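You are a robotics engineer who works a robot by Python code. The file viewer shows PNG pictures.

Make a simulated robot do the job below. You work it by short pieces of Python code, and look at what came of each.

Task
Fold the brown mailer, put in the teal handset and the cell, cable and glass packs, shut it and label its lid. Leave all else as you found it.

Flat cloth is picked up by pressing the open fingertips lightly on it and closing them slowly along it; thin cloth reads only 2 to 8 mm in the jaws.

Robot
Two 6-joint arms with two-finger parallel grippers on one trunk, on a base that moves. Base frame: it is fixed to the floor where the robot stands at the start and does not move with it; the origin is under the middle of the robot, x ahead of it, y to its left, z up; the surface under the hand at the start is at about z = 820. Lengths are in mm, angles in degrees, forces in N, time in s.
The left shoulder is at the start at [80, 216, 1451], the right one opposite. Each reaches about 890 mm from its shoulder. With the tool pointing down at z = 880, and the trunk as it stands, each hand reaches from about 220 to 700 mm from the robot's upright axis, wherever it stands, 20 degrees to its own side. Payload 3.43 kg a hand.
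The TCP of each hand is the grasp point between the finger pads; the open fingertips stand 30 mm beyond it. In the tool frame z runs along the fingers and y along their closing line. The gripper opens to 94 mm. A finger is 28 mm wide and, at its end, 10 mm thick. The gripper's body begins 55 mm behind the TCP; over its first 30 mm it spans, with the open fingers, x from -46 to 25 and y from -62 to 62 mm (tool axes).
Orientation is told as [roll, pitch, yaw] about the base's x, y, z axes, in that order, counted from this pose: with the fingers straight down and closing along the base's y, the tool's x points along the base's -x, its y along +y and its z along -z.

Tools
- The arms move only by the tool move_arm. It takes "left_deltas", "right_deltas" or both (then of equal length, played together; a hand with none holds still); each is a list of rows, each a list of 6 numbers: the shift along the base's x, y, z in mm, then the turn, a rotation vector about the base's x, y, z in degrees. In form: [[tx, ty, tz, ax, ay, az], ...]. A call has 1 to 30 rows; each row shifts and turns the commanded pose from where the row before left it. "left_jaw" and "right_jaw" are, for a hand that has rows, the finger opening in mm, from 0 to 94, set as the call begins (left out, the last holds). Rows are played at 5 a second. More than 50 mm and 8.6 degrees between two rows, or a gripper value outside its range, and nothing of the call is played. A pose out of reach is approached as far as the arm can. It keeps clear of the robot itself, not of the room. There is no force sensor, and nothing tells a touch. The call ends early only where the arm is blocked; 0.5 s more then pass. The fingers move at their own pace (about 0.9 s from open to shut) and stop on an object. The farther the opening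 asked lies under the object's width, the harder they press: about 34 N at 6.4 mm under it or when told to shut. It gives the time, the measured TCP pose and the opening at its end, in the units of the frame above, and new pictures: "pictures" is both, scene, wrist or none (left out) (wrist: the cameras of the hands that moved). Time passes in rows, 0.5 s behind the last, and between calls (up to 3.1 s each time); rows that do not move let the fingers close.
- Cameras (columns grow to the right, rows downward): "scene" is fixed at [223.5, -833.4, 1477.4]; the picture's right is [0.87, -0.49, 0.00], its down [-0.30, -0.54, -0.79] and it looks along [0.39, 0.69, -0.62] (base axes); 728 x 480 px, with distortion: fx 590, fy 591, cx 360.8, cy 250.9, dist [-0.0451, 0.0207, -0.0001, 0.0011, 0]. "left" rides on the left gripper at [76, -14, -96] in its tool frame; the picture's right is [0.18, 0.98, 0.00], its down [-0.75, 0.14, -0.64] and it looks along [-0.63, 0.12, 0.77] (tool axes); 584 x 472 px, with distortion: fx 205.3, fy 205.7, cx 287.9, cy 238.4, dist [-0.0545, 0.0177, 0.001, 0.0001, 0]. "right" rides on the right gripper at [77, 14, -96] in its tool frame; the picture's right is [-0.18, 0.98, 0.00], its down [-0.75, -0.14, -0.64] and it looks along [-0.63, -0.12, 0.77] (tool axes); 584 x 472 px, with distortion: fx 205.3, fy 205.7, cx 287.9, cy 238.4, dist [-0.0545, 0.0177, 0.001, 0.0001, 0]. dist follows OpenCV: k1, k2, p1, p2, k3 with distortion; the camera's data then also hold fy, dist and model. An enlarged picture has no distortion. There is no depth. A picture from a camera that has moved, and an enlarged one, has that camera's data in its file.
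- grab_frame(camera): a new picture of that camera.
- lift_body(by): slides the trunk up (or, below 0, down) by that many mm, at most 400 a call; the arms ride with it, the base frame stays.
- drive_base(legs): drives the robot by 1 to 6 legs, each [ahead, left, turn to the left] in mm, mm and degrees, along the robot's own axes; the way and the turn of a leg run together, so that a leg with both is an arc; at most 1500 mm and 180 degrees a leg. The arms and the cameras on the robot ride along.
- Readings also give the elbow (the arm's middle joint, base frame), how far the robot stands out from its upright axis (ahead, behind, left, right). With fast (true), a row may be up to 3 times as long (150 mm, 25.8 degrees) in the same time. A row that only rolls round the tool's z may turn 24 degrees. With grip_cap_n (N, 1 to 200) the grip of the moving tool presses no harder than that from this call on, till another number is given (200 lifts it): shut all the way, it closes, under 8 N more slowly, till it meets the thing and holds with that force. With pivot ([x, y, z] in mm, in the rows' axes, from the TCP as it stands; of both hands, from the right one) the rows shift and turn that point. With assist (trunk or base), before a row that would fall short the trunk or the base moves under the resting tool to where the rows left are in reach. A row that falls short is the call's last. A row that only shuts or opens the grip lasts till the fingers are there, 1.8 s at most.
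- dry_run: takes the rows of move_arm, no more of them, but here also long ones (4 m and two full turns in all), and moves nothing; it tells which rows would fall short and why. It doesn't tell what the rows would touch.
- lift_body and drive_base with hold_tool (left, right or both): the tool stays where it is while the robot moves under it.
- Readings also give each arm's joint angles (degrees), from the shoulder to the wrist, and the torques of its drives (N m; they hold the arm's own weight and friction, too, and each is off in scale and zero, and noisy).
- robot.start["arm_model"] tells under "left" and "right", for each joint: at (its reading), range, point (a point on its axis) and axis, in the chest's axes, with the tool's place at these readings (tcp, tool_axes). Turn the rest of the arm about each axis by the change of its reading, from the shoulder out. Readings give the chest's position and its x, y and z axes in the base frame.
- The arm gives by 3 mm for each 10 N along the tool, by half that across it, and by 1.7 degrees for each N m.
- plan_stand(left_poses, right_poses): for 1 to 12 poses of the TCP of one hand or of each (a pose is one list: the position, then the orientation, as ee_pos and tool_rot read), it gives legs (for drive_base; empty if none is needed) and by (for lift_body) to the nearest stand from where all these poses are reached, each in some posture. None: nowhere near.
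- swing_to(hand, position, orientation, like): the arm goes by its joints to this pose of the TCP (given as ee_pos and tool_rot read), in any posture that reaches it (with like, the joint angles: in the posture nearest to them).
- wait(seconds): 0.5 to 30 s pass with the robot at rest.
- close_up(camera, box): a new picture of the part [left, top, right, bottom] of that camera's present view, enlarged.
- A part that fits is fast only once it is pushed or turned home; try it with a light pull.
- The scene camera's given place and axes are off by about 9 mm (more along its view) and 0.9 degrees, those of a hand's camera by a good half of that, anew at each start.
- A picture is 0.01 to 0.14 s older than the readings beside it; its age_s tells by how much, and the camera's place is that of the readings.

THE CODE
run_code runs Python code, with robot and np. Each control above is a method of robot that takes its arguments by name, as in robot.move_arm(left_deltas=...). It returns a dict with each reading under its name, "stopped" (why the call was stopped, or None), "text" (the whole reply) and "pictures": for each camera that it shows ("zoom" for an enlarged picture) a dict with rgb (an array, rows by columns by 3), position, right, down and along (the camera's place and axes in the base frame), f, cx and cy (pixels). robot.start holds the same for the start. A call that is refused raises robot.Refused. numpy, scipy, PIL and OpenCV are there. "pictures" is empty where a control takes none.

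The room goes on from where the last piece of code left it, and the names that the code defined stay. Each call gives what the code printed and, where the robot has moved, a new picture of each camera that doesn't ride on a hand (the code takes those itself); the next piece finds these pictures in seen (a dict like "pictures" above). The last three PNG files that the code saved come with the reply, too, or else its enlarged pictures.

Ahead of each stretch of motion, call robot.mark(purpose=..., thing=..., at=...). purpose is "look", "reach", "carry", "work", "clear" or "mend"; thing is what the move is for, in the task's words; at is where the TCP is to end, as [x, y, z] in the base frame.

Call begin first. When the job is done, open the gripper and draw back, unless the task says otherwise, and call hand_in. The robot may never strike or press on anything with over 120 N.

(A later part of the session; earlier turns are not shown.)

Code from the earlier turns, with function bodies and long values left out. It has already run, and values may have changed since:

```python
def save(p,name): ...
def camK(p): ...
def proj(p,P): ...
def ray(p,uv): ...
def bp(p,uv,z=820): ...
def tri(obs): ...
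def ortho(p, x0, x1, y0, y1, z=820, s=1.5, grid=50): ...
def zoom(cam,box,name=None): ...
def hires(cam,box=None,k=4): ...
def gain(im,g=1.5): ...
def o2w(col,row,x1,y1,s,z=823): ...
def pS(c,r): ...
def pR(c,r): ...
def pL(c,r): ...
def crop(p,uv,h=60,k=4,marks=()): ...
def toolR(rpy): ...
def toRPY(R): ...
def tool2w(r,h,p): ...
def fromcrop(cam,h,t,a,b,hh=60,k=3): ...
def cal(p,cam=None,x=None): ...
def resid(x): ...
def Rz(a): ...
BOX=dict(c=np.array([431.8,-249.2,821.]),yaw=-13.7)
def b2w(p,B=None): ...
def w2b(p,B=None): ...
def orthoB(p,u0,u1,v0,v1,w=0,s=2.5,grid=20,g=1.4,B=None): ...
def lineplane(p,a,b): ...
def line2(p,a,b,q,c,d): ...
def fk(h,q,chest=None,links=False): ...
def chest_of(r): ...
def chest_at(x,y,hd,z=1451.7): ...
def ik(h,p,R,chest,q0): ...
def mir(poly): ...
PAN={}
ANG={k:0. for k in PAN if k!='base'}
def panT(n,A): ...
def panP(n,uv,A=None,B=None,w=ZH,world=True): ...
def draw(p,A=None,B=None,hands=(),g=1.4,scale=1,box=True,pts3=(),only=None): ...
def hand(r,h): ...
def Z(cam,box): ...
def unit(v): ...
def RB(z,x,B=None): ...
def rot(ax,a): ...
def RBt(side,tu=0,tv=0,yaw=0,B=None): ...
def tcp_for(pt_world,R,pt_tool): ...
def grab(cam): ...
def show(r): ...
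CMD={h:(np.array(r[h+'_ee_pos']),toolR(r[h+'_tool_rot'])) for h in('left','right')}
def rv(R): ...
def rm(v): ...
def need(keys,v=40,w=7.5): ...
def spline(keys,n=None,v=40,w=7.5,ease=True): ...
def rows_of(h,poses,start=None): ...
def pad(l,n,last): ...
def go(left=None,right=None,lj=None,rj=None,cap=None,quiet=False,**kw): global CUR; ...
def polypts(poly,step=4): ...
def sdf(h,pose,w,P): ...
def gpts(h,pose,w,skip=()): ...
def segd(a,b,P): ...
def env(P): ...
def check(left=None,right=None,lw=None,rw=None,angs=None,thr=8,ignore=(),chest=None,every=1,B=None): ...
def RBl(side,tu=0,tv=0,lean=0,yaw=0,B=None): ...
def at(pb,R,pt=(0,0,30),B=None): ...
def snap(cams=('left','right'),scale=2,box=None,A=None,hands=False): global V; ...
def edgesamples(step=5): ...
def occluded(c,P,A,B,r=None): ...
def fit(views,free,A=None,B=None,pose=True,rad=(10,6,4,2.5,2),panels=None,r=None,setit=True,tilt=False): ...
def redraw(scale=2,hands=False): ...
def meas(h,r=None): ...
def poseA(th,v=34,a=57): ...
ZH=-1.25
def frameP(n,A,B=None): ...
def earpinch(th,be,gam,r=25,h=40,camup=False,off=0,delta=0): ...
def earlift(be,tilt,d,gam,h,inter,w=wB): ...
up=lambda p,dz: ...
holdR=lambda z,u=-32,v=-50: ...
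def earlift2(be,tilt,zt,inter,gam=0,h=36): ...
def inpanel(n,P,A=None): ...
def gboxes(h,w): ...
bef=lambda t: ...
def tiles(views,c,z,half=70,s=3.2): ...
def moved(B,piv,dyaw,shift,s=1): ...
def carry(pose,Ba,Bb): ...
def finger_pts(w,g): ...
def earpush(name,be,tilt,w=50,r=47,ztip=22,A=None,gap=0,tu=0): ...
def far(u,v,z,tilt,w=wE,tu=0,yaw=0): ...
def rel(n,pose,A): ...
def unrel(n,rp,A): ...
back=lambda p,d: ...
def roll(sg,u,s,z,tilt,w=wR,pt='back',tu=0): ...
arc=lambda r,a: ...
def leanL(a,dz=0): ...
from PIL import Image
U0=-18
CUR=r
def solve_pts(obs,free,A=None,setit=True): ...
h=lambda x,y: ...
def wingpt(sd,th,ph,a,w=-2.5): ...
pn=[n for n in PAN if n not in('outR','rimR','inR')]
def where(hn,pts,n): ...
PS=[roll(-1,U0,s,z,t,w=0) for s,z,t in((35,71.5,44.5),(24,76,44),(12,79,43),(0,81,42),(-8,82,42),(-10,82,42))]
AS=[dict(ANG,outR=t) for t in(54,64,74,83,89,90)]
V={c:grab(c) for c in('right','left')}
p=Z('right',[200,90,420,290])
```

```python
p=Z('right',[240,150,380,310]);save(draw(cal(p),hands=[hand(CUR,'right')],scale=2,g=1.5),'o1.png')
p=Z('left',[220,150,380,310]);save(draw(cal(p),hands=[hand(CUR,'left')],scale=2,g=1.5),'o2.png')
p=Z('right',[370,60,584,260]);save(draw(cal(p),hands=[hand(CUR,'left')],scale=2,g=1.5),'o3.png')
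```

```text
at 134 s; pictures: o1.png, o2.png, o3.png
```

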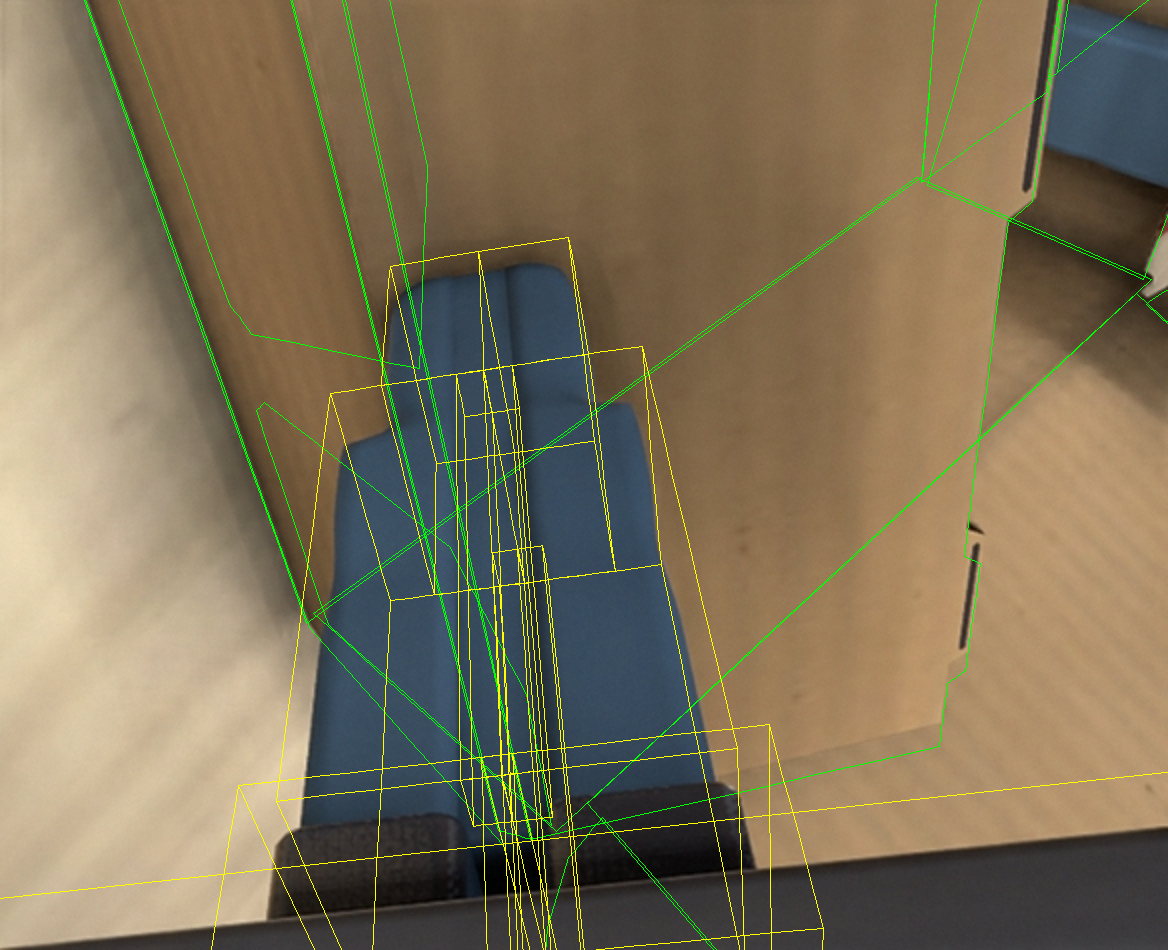

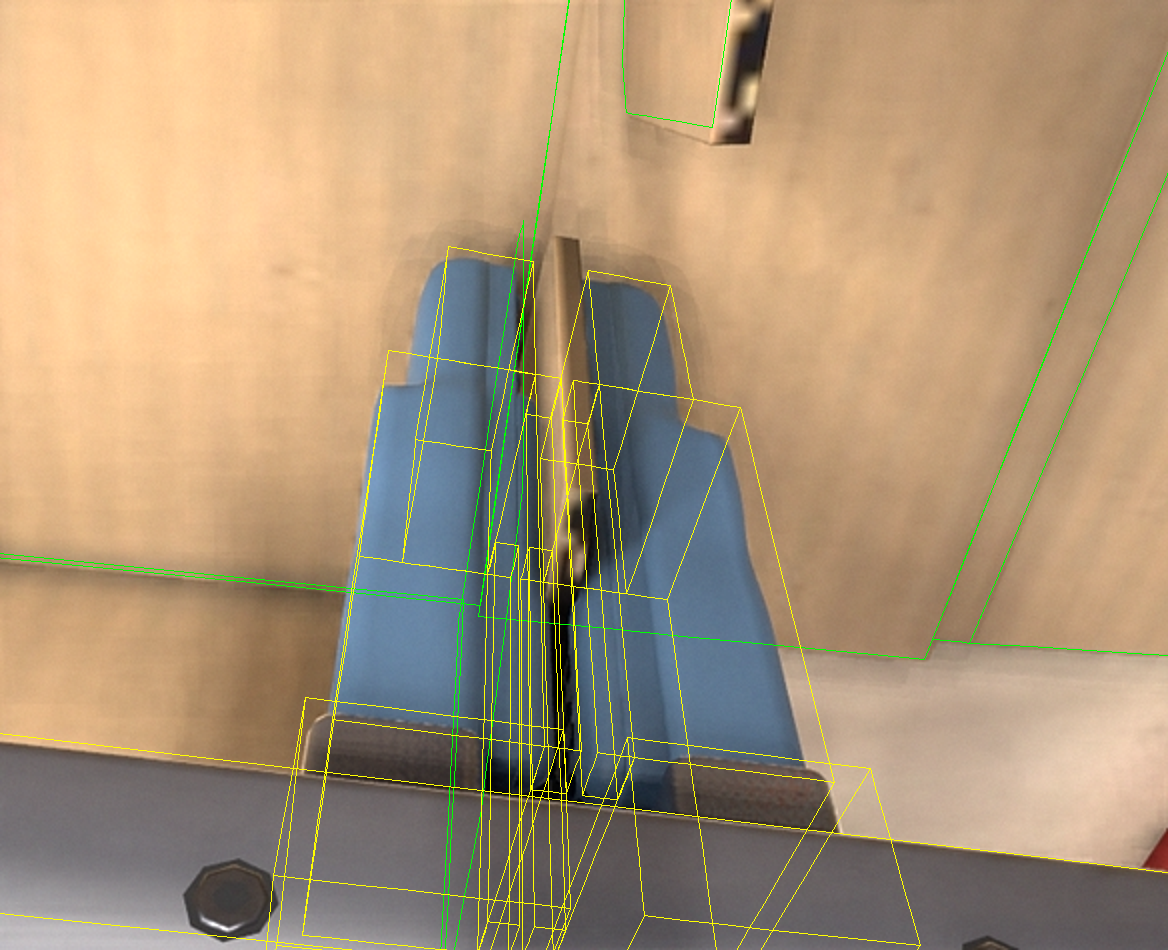

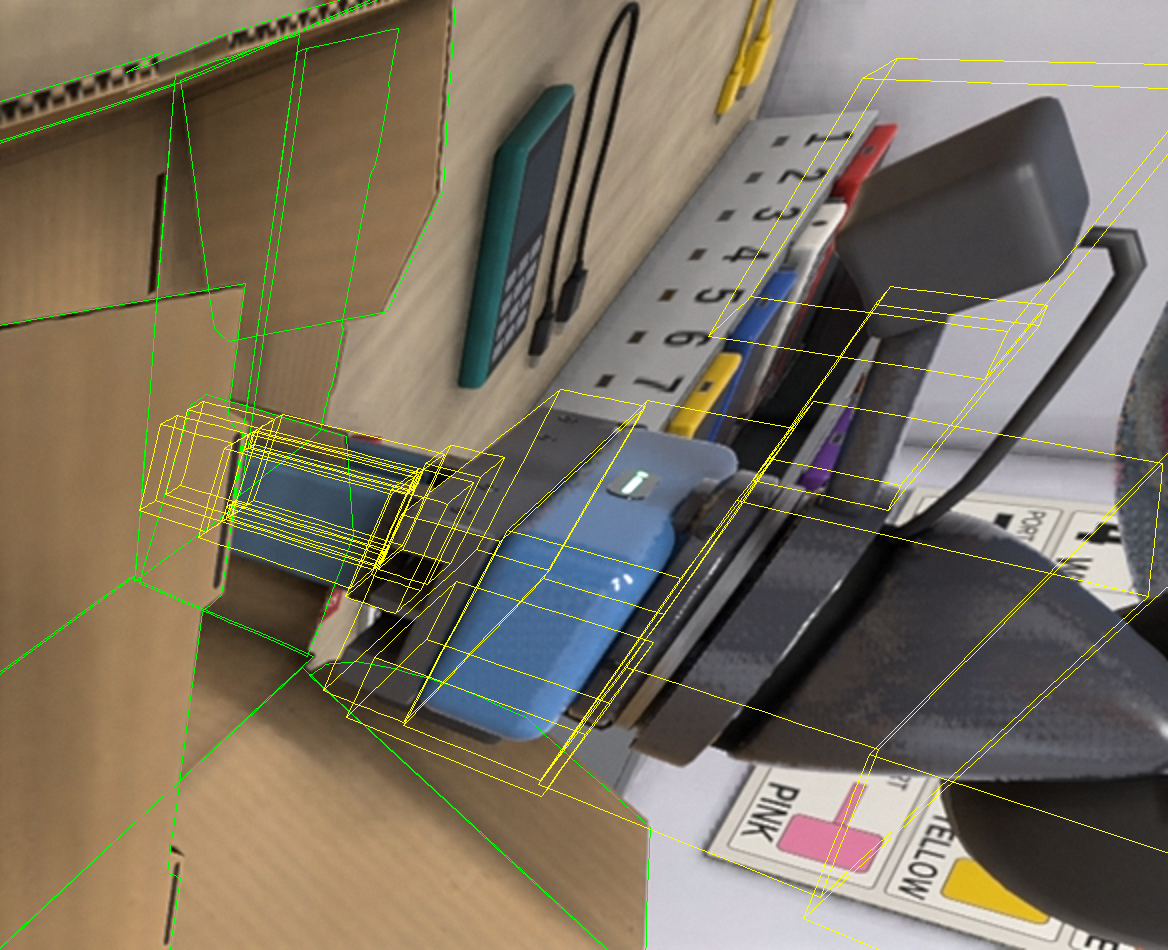

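```python
def vb(sg,u,s,z,tilt,w):
    "outboard finger's pad corner at s outside the side crease"
    R=RBt((-1,0),tv=sg*tilt);return at([u,sg*(113+s),z+ZH],R,(0,sg*w/2,30))
w=44
PR=[CMD['right'],vb(-1,U0,14,60,41,w)]+[vb(-1,U0,s,z,t,w) for s,z,t in((9,56,35),(4.5,52,27),(3,47,19),(3,41,12),(3,34,9),(3,29,5),(3,28,4))]
PL=[leanL(7,3),leanL(4,2.5),leanL(1.5,2),leanL(0,1.5)]
def wa(th,ph,bk): return dict(ANG,outR=th,rimR=ph/2,inR=ph/2,back=bk)
AS=[wa(80,65,80),wa(78,72,83),wa(82,76,86),wa(87,80,87),wa(88,100,87),wa(88,120,87),wa(88,132,87),wa(88,140,87),wa(88,140,87)]
check(left=PL,right=PR,rw=[10]+[44]*9,angs=AS,thr=5,ignore=('earBL','base','outL'))
robot.mark(purpose='work',thing='right inner wall of the brown mailer',at=[float(x) for x in PR[-1][0]])
go(left=PL,right=PR,rj=w)
V={c:grab(c) for c in('right','left')}
V['zoom']=Z('scene',[200,230,460,460])
ANG.update(AS[-1]);ANG.update(front=83,earFR=89,earBR=89);redraw()
```

```text
0 |L J[  -9   16   80    3 -103   23] table 3.3 |R J[   3   22   73   41 -108  -11] earFR:tip 2.9 outR:tip 0.3 rimR:tip -4.9 inR:tip -4.7
 1 |L J[ -10   14   82    2 -100   24] table 1.2 |R J[   3   22   74   40 -107  -11] outR:tip 1.7 inR:tip -1.3
 2 |L J[-11  13  84   1 -98  24] table -0.7 |R J[   0   20   78   35 -107   -9] outR:tip 1.8 inR:tip -4.2
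 3 |L J[-11  12  85   0 -97  24] table -2.0 |R J[  -4   19   82   27 -106   -6] earFR:tip 2.8 outR:tip 2.6 inR:tip -4.2
 4 |L J[-11  12  85   0 -97  24] table -2.0 |R J[  -8   18   84   19 -105   -4] earFR:tip 1.5 outR:tip 2.4 inR:tip -4.3
 5 |L J[-11  12  85   0 -97  24] table -2.0 |R J[ -11   18   85   12 -103   -2] earFR:tip 1.4 outR:tip 2.1 rimR:rib 3.9 inR:tip -0.5
 6 |L J[-11  12  85   0 -97  24] table -2.0 |R J[ -13   17   84    9 -102   -2] earFR:tip 1.3 outR:tip 2.4 rimR:rib 3.6 inR:tip 0.7
 7 |L J[-11  12  85   0 -97  24] table -2.0 |R J[ -15   17   84    5 -101   -1] earFR:tip 1.3 outR:rib 1.1 rimR:rib 1.5 inR:tip 2.7
 8 |L J[-11  12  85   0 -97  24] table -2.0 |R J[ -15   17   84    4 -101    0] earFR:tip 1.3 outR:rib 0.7 rimR:rib 0.9 inR:tip 2.1
STOPPED stopped in row 8 (right hand): the arm was blocked; the commanded pose is now the measured one
t: 135.7
left_ee_pos: [494.9, -173.2, 852.8]
left_tool_rot: [-0.1, 0.0, -20.1]
left_gripper_width: 6.6
left_joint angles: [-10.6, 12.4, 0.0, 85.6, 0.1, -98.0, 24.7]
left_joint torques: [-0.01, 8.7, 1.26, 4.02, 0.07, 0.0, 0.04]
left_elbow: [266.9, 52.9, 1050.9]
right_ee_pos: [385.4, -369.7, 925.0]
right_tool_rot: [12.1, -0.2, -18.0]
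right_gripper_width: 44.2
right_joint angles: [-10.7, 18.8, 0.0, 88.7, 12.6, -108.0, -1.7]
right_joint torques: [-0.91, 9.88, -0.41, 3.07, 0.24, -0.01, 0.04]
right_elbow: [80.2, -286.9, 1064.8]
left joints allow a turn about the tool's z of: [190.0, -140.0]
right joints allow a turn about the tool's z of: [170.0, -170.0]
trunk travel left (down, up): [-729.0, 111.0]
robot x, y, heading: [-1.2, -1.2, -34.3]
stands out: [586.0, 397.0, 365.0, 364.0]
chest position: [-0.3, -0.1, 1396.7]
chest axes: [[0.8267, -0.5626, 0.0002], [0.5626, 0.8267, 0.0006], [-0.0005, -0.0004, 1.0]]
stopped in row 8 (right hand): the arm was blocked; the commanded pose is now the measured one
t 135.7 stopped stopped in row 8 (right hand): the arm was blocked; the commanded pose is now the measured one
  left [ 494.9 -173.2  852.8] [-0.1, 0.0, -20.1] w 6.6 B [ 30.2 115.2  30.5] err [ 5.1 -1.1  5. ] rot 1.0 
     q [-10.6, 12.4, 0.0, 85.6, 0.1, -98.0, 24.7] tq [-0.01, 8.7, 1.26, 4.02, 0.07, 0.0, 0.04]
  right [ 385.4 -369.7  925. ] [12.1, -0.2, -18.0] w 44.2 B [ -13.4 -105.5  102.7] err [  1.5 -10.3  44.5] rot 8.1 
     q [-10.7, 18.8, 0.0, 88.7, 12.6, -108.0, -1.7] tq [-0.91, 9.88, -0.41, 3.07, 0.24, -0.01, 0.04]
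  chest [-0.3, -0.1, 1396.7] [-1.2, -1.2, -34.3]
Traceback (most recent call last):
  File "code85", line 12, in <module>
    go(left=PL,right=PR,rj=w)
    ~~^^^^^^^^^^^^^^^^^^^^^^^
  File "code17", line 44, in go
    print('STOPPED',r['stopped']);print(r['text']);show(r);raise RuntimeError('stopped')
                                                           ^^^^^^^^^^^^^^^^^^^^^^^^^^^^^
RuntimeError: stopped
at 136 s; pictures: scene
```

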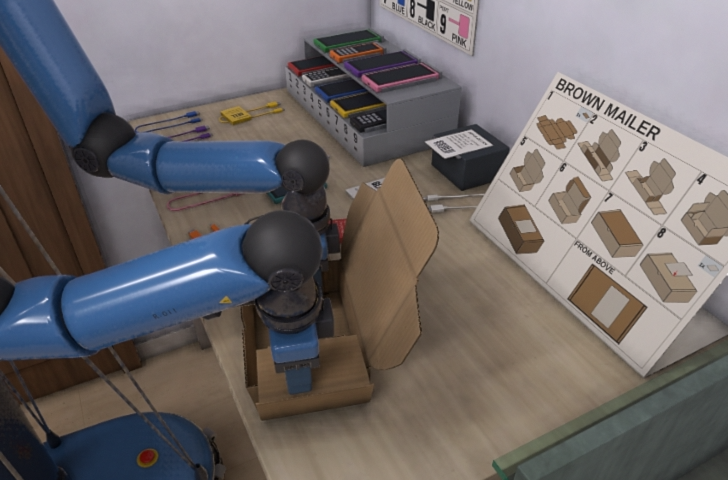

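```python
CMD['right']=meas('right')
V={c:grab(c) for c in('right','left')}
V['zoom']=Z('scene',[200,230,460,460])
ANG.update(outR=65,rimR=55,inR=55,back=87,front=80)
for i,(c,p) in enumerate(V.items()): save(np.array(Image.fromarray(gain(p['rgb'],1.3)).resize((p['rgb'].shape[1]*2,p['rgb'].shape[0]*2),Image.LANCZOS)),'o%d.png'%(i+1))
print(CMD['left'], meas('left'))
```

```text
(array([ 489.82, -172.13,  847.8 ]), array([[-0.93,  0.36, -0.  ],
       [ 0.36,  0.93,  0.  ],
       [ 0.  ,  0.  , -1.  ]])) (array([ 494.9, -173.2,  852.8]), array([[-0.94,  0.34, -0.  ],
       [ 0.34,  0.94, -0.  ],
       [ 0.  , -0.  , -1.  ]]))
at 136 s; pictures: o1.png, o2.png, o3.png
```

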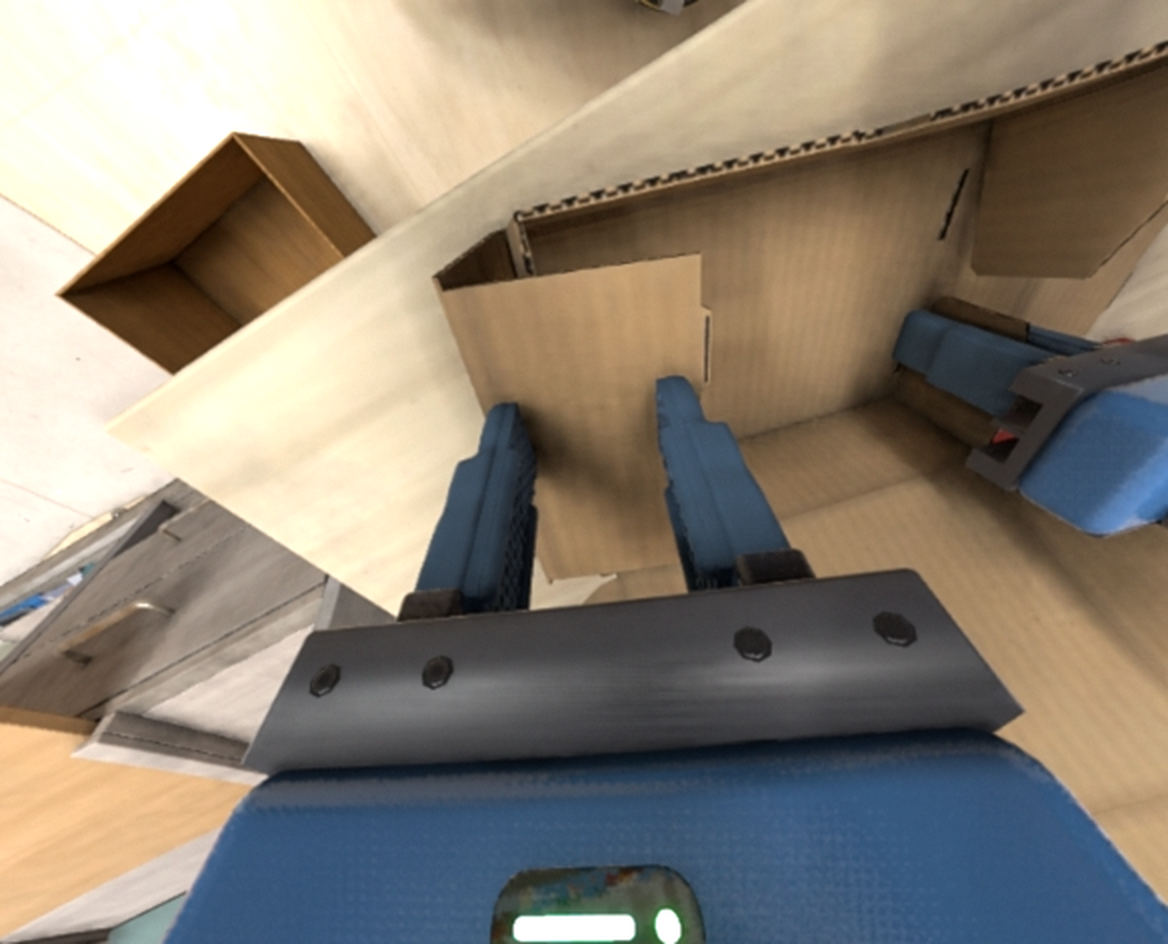

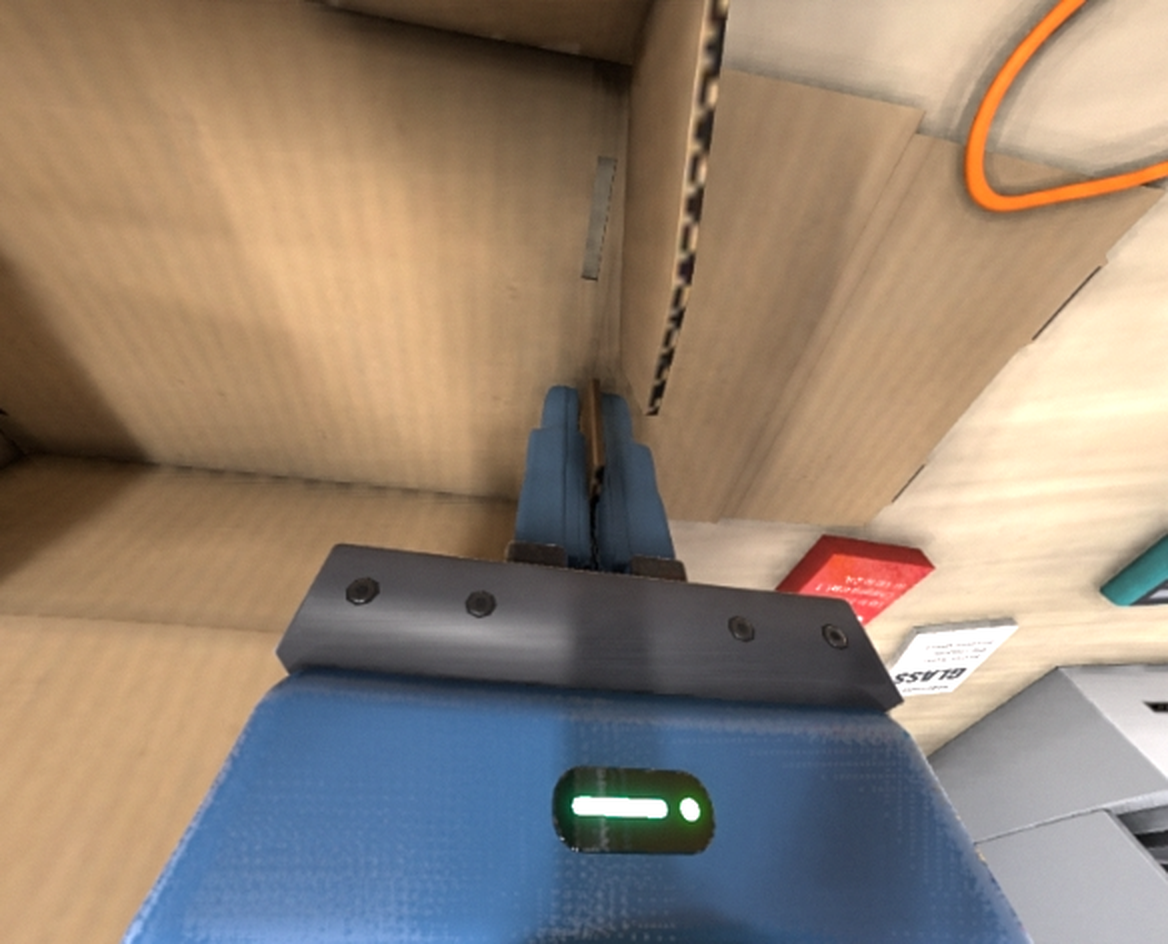

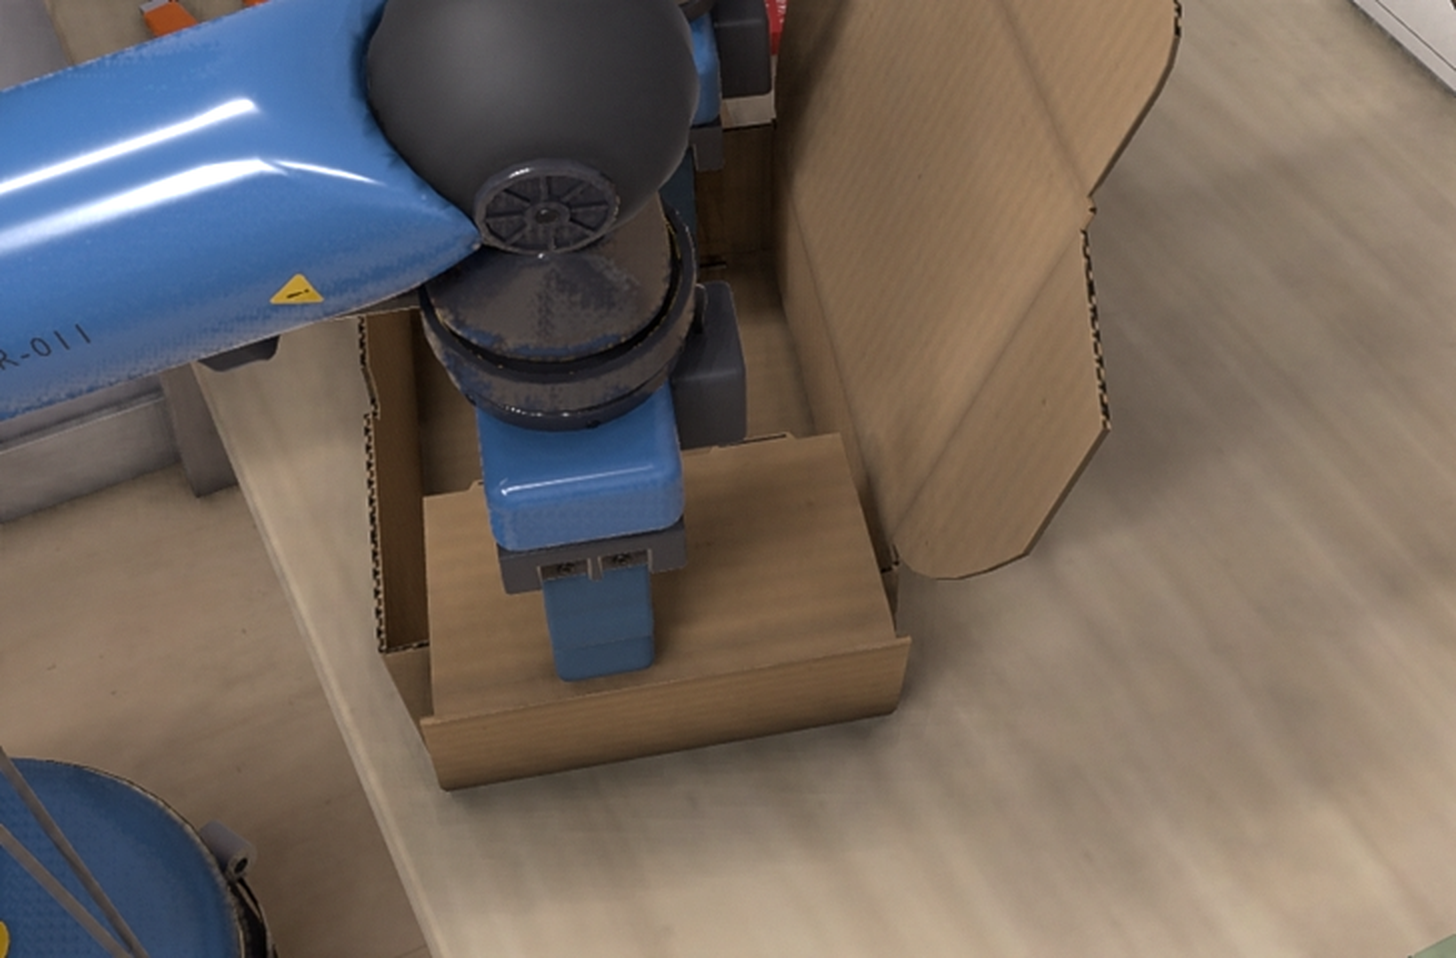

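```python
BOX['c']=BOX['c']+Rz(BOX['yaw'])@[4,0,0]
ANG.update(outR=72,rimR=48,inR=48,back=87,front=83,earFR=86,earBR=86)
pn=[n for n in PAN if n not in('outR','rimR','inR','earFR','earBR')]
fit(list(V.values()),['earFL','front','back','lid'],panels=pn,rad=(8,5,3,2,2))
solve_pts([(V['right'],h(699,254),'inR',(-66,-255)),(V['right'],h(434,277),'outR',(-73,-182.5)),(V['zoom'],h(839,434),'inR',(66,-255)),(V['zoom'],h(424,497),'inR',(-66,-255)),(V['zoom'],h(910,637),'outR',(73,-182.5)),(V['zoom'],h(420,720),'outR',(-73,-182.5))],['outR','rimR+inR'])
where('right',((32,30),(22,30),(-22,30),(-32,30)),'inR')
print(np.round(panP('outR',[0,-182.5],world=False),1),np.round(panP('inR',[[0,-188.5],[0,-255]],world=False),1))
redraw()
```

```text
fit c [ 433.4 -274.5  822.3] yaw -18.2 {'earFL': 79.8, 'front': 82.3, 'back': 86.1, 'lid': -20.6} med 0.40 1020
{'outR': np.float64(71.8), 'rimR+inR': np.float64(47.5)} res mm [-0.8 -0.7 -1.3 -2.8 -0.5  0.  -2.7 -0.3 -2.5  0.5 -2.8 -0.9]
32 30 [-15.9 -67.9  80.1] [ -15.9 -253.     3.6]
22 30 [-15.9 -77.7  78. ] [ -15.9 -243.     3.4]
-22 30 [ -15.7 -120.7   68.8] [ -15.7 -199.     2.5]
-32 30 [ -15.6 -130.5   66.7] [ -15.6 -189.     2.3]
[   0.  -134.2   64.9] [[   0.  -131.7   69.5]
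 [   0.   -66.9   84.8]]
at 136 s; pictures: o1.png, o2.png, o3.png
```

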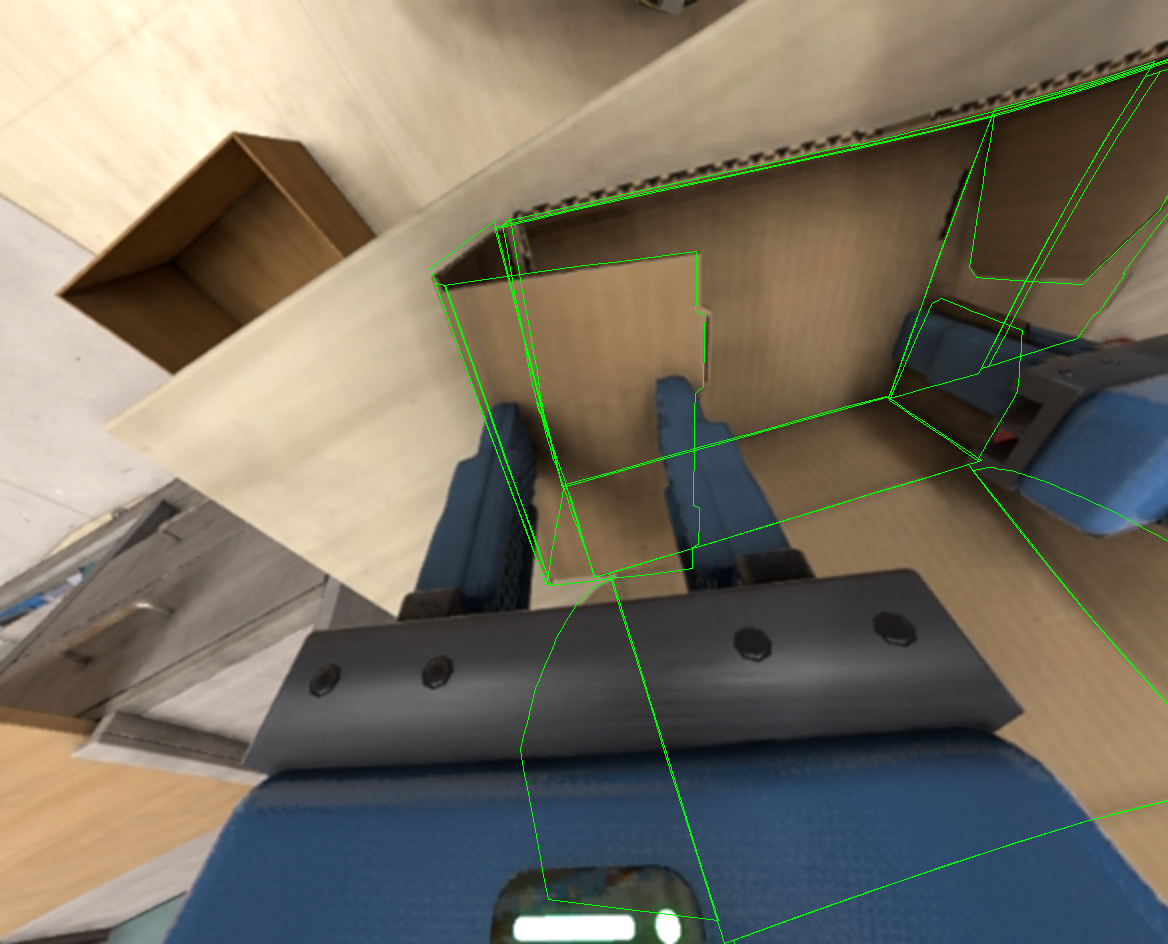

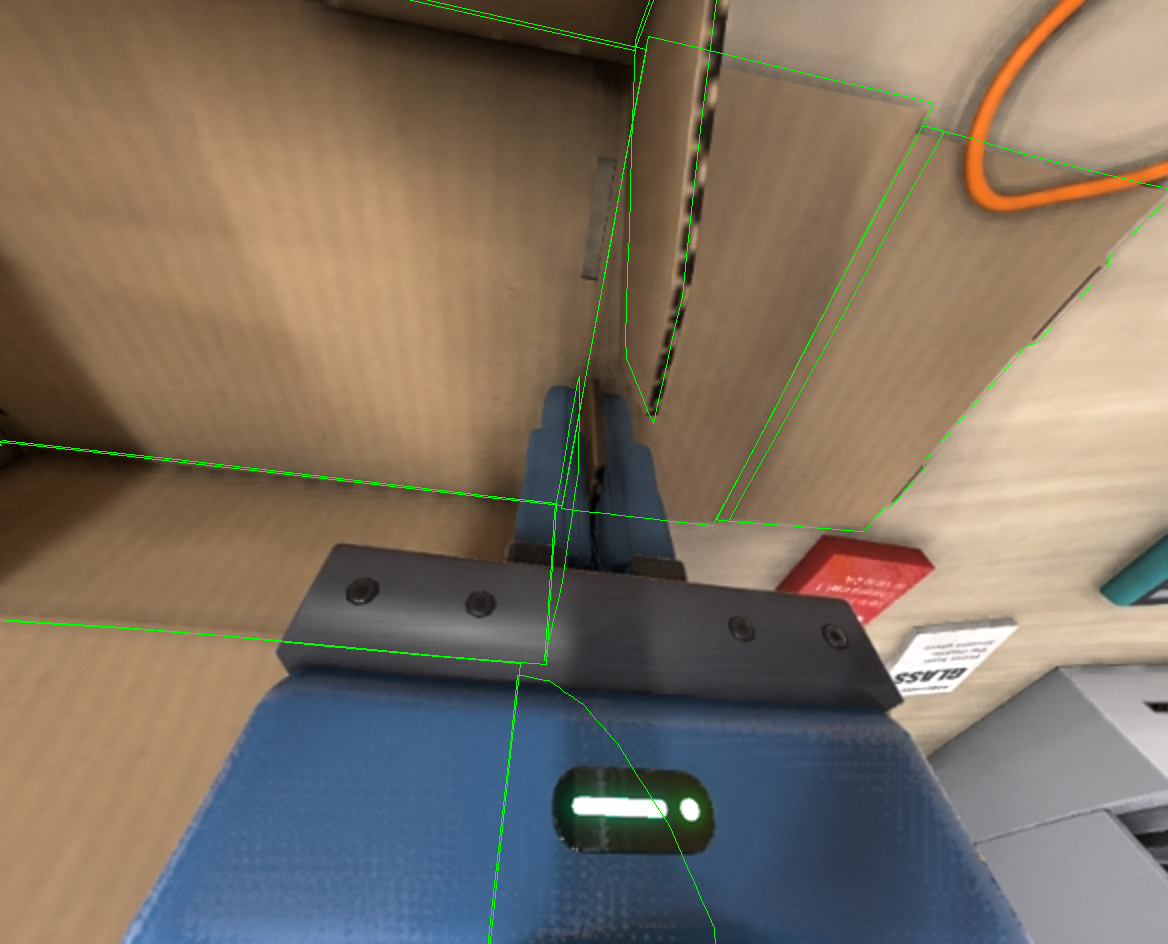

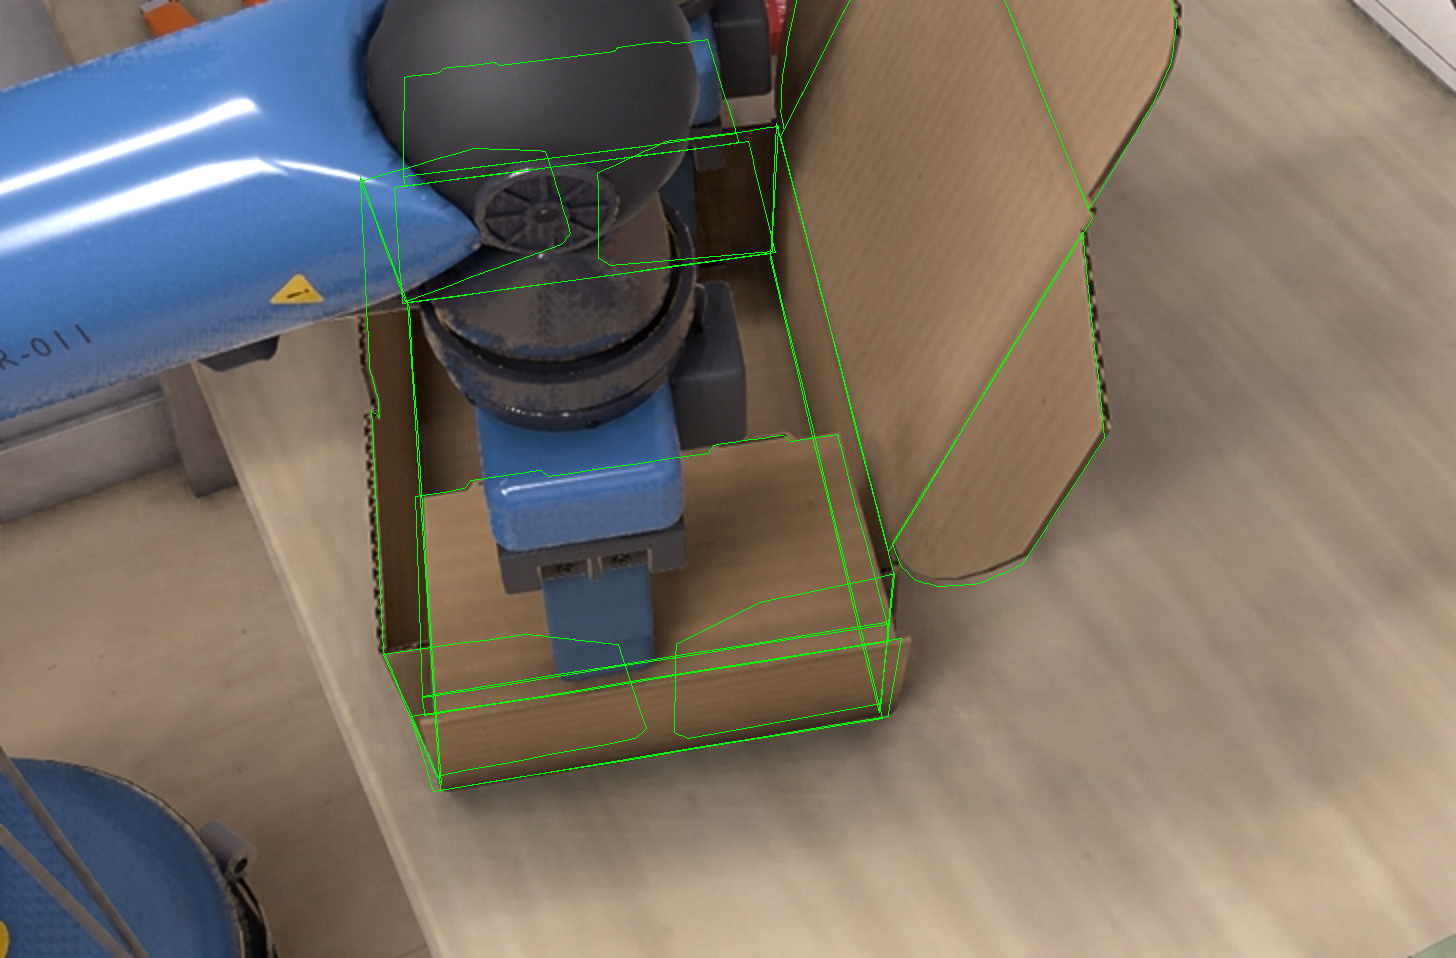

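```python
solve_pts([(V['right'],h(699,254),'inR',(-66,-255)),(V['right'],h(434,277),'outR',(-73,-182.5)),(V['zoom'],h(839,434),'inR',(66,-255)),(V['zoom'],h(424,497),'inR',(-66,-255)),(V['zoom'],h(910,637),'outR',(73,-182.5)),(V['zoom'],h(420,720),'outR',(-73,-182.5))],['outR','rimR'],A=dict(ANG,inR=0,rimR=95))
where('right',((32,30),(22,30),(-22,30),(-32,30)),'inR')
U0=-16
PR=[roll(-1,U0,s,z,t,w=44,pt='pad') for s,z,t in((-38,79,7),(-41,78,1),(-43,77,-3))]
robot.mark(purpose='mend',thing='right inner wall of the brown mailer',at=[float(x) for x in PR[-1][0]])
go(right=PR)
V={c:grab(c) for c in('right',)}
V['zoom']=Z('scene',[200,230,460,460])
ANG.update(outR=78.5,rimR=95,inR=0);redraw()
```

```text
{'outR': np.float64(71.4), 'rimR': np.float64(93.7)} res mm [ 0.3 -1.6 -1.8 -2.7 -0.9  0.1 -2.5 -0.3 -2.4  1.  -2.8 -0.4]
32 30 [-15.9 -67.9  80.1] [ -15.9 -251.5    1.1]
22 30 [-15.9 -77.7  78. ] [ -15.9 -241.5    0.6]
-22 30 [ -15.7 -120.7   68.8] [ -15.7 -197.6   -1.5]
-32 30 [ -15.6 -130.5   66.7] [ -15.6 -187.6   -2. ]
t 136.7 stopped None
  left [ 494.7 -173.1  852.8] [-0.1, 0.0, -20.1] w 6.6 B [ 26.5 115.5  30.5] err [ 4.9 -1.   5. ] rot 1.0 
     q [-10.6, 12.5, 0.0, 85.3, 0.1, -97.8, 24.8] tq [-0.67, 8.79, 1.25, 4.41, 0.19, 0.34, 0.06]
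  right [ 390.5 -352.7  926.3] [-2.6, -0.3, -18.2] w 44.0 B [-16.3 -87.7 104. ] err [ 0.5  2.6 -2.9] rot 0.5 
     q [-19.1, 18.7, 0.0, 89.7, -2.7, -108.3, 2.2] tq [0.55, 12.22, -0.27, 5.28, -0.2, -0.28, 0.09]
  chest [-0.4, 1.5, 1395.9] [-1.5, -1.2, -34.4]
at 137 s; pictures: scene, o1.png, o2.png
```

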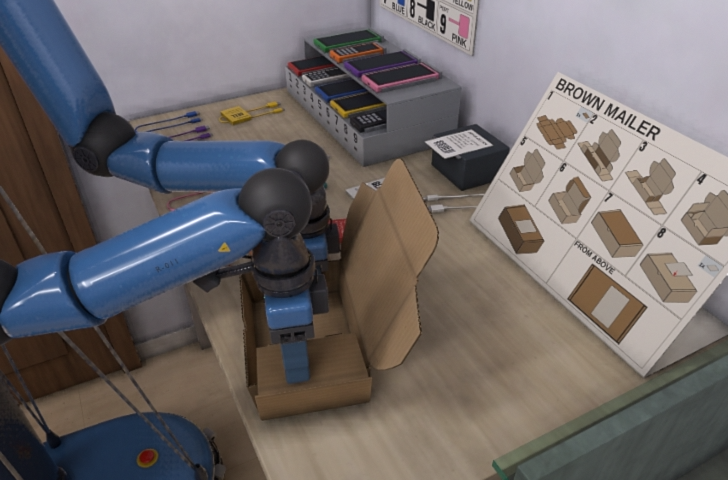

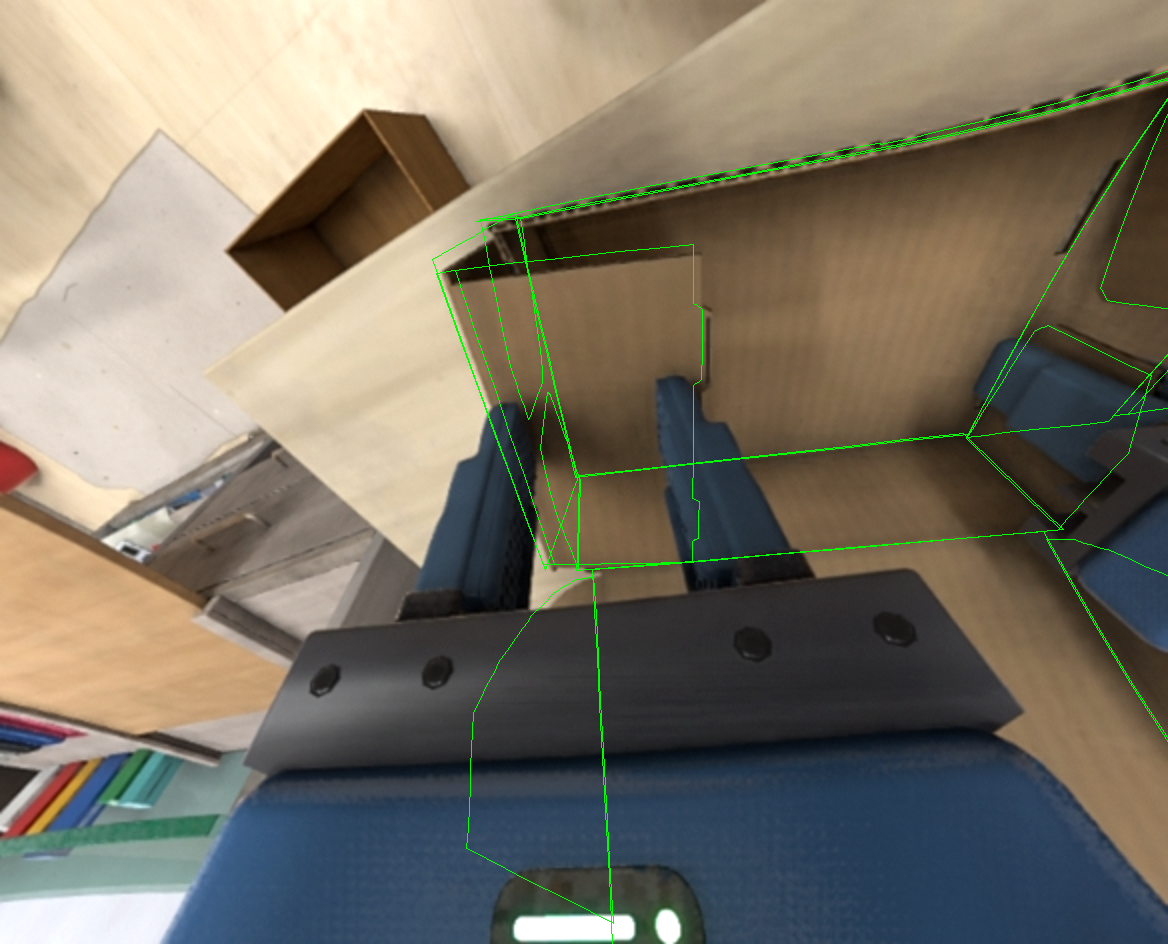

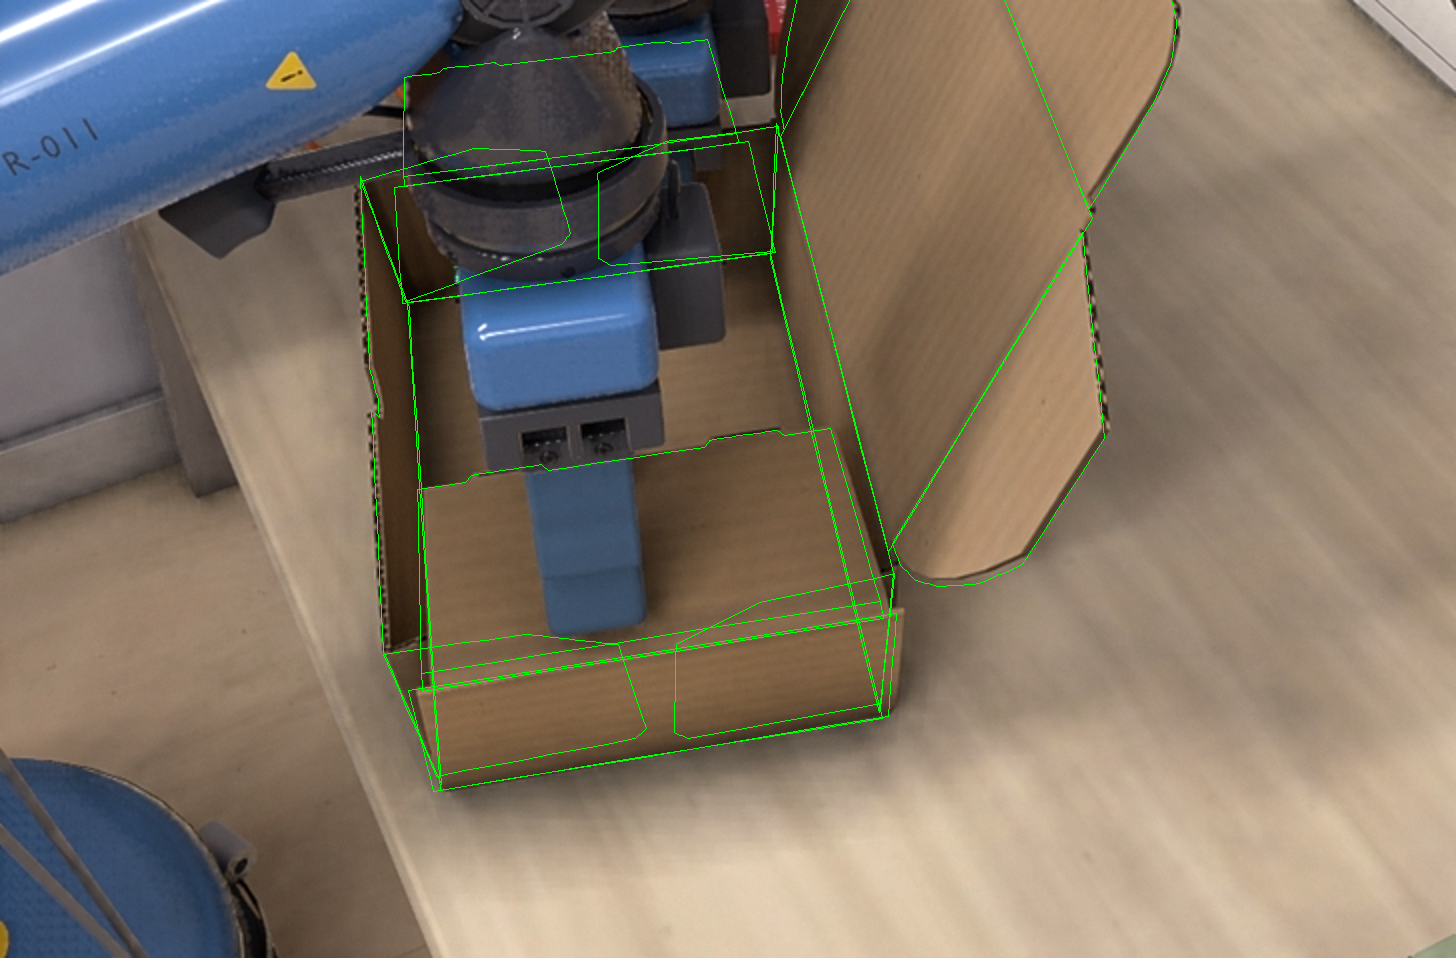

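```python
CMD['right']=meas('right');CMD['left']=meas('left')
w=70
R=RBt((-1,0),tv=3)
PR=[at([U0,-90,104.5],R,(0,0,0)),at([U0,-91.5,104.5],R,(0,0,0)),roll(-1,U0,-56,75,0,w=w,pt='pad'),roll(-1,U0,-56,74,6,w=w,pt='pad')]
robot.mark(purpose='mend',thing='right inner wall of the brown mailer',at=[float(x) for x in PR[-1][0]])
go(right=PR,rj=w)
V={c:grab(c) for c in('right',)}
V['zoom']=Z('scene',[200,230,460,460])
ANG.update(outR=88,rimR=88,inR=0);redraw()
```

```text
t 137.9 stopped None
  left [ 494.5 -173.4  852.8] [-0.1, 0.0, -20.2] w 6.6 B [ 26.4 115.1  30.5] err [-0.2 -0.3  0. ] rot 0.1 
     q [-10.6, 12.5, 0.0, 85.3, 0.1, -97.8, 24.8] tq [-1.12, 8.83, 1.24, 4.23, 0.05, 0.27, 0.17]
  right [ 387.6 -361.2  920.1] [5.8, 0.4, -18.3] w 70.1 B [-16.4 -96.7  97.8] err [-0.9 -1.5 -1.1] rot 0.5 
     q [-14.3, 18.8, 0.0, 88.3, 6.2, -107.6, 0.1] tq [0.18, 14.53, -0.26, 5.32, 0.08, 0.05, 0.11]
  chest [-0.5, 0.5, 1397.0] [-1.5, -1.2, -34.4]
at 138 s; pictures: scene, o1.png, o2.png
```

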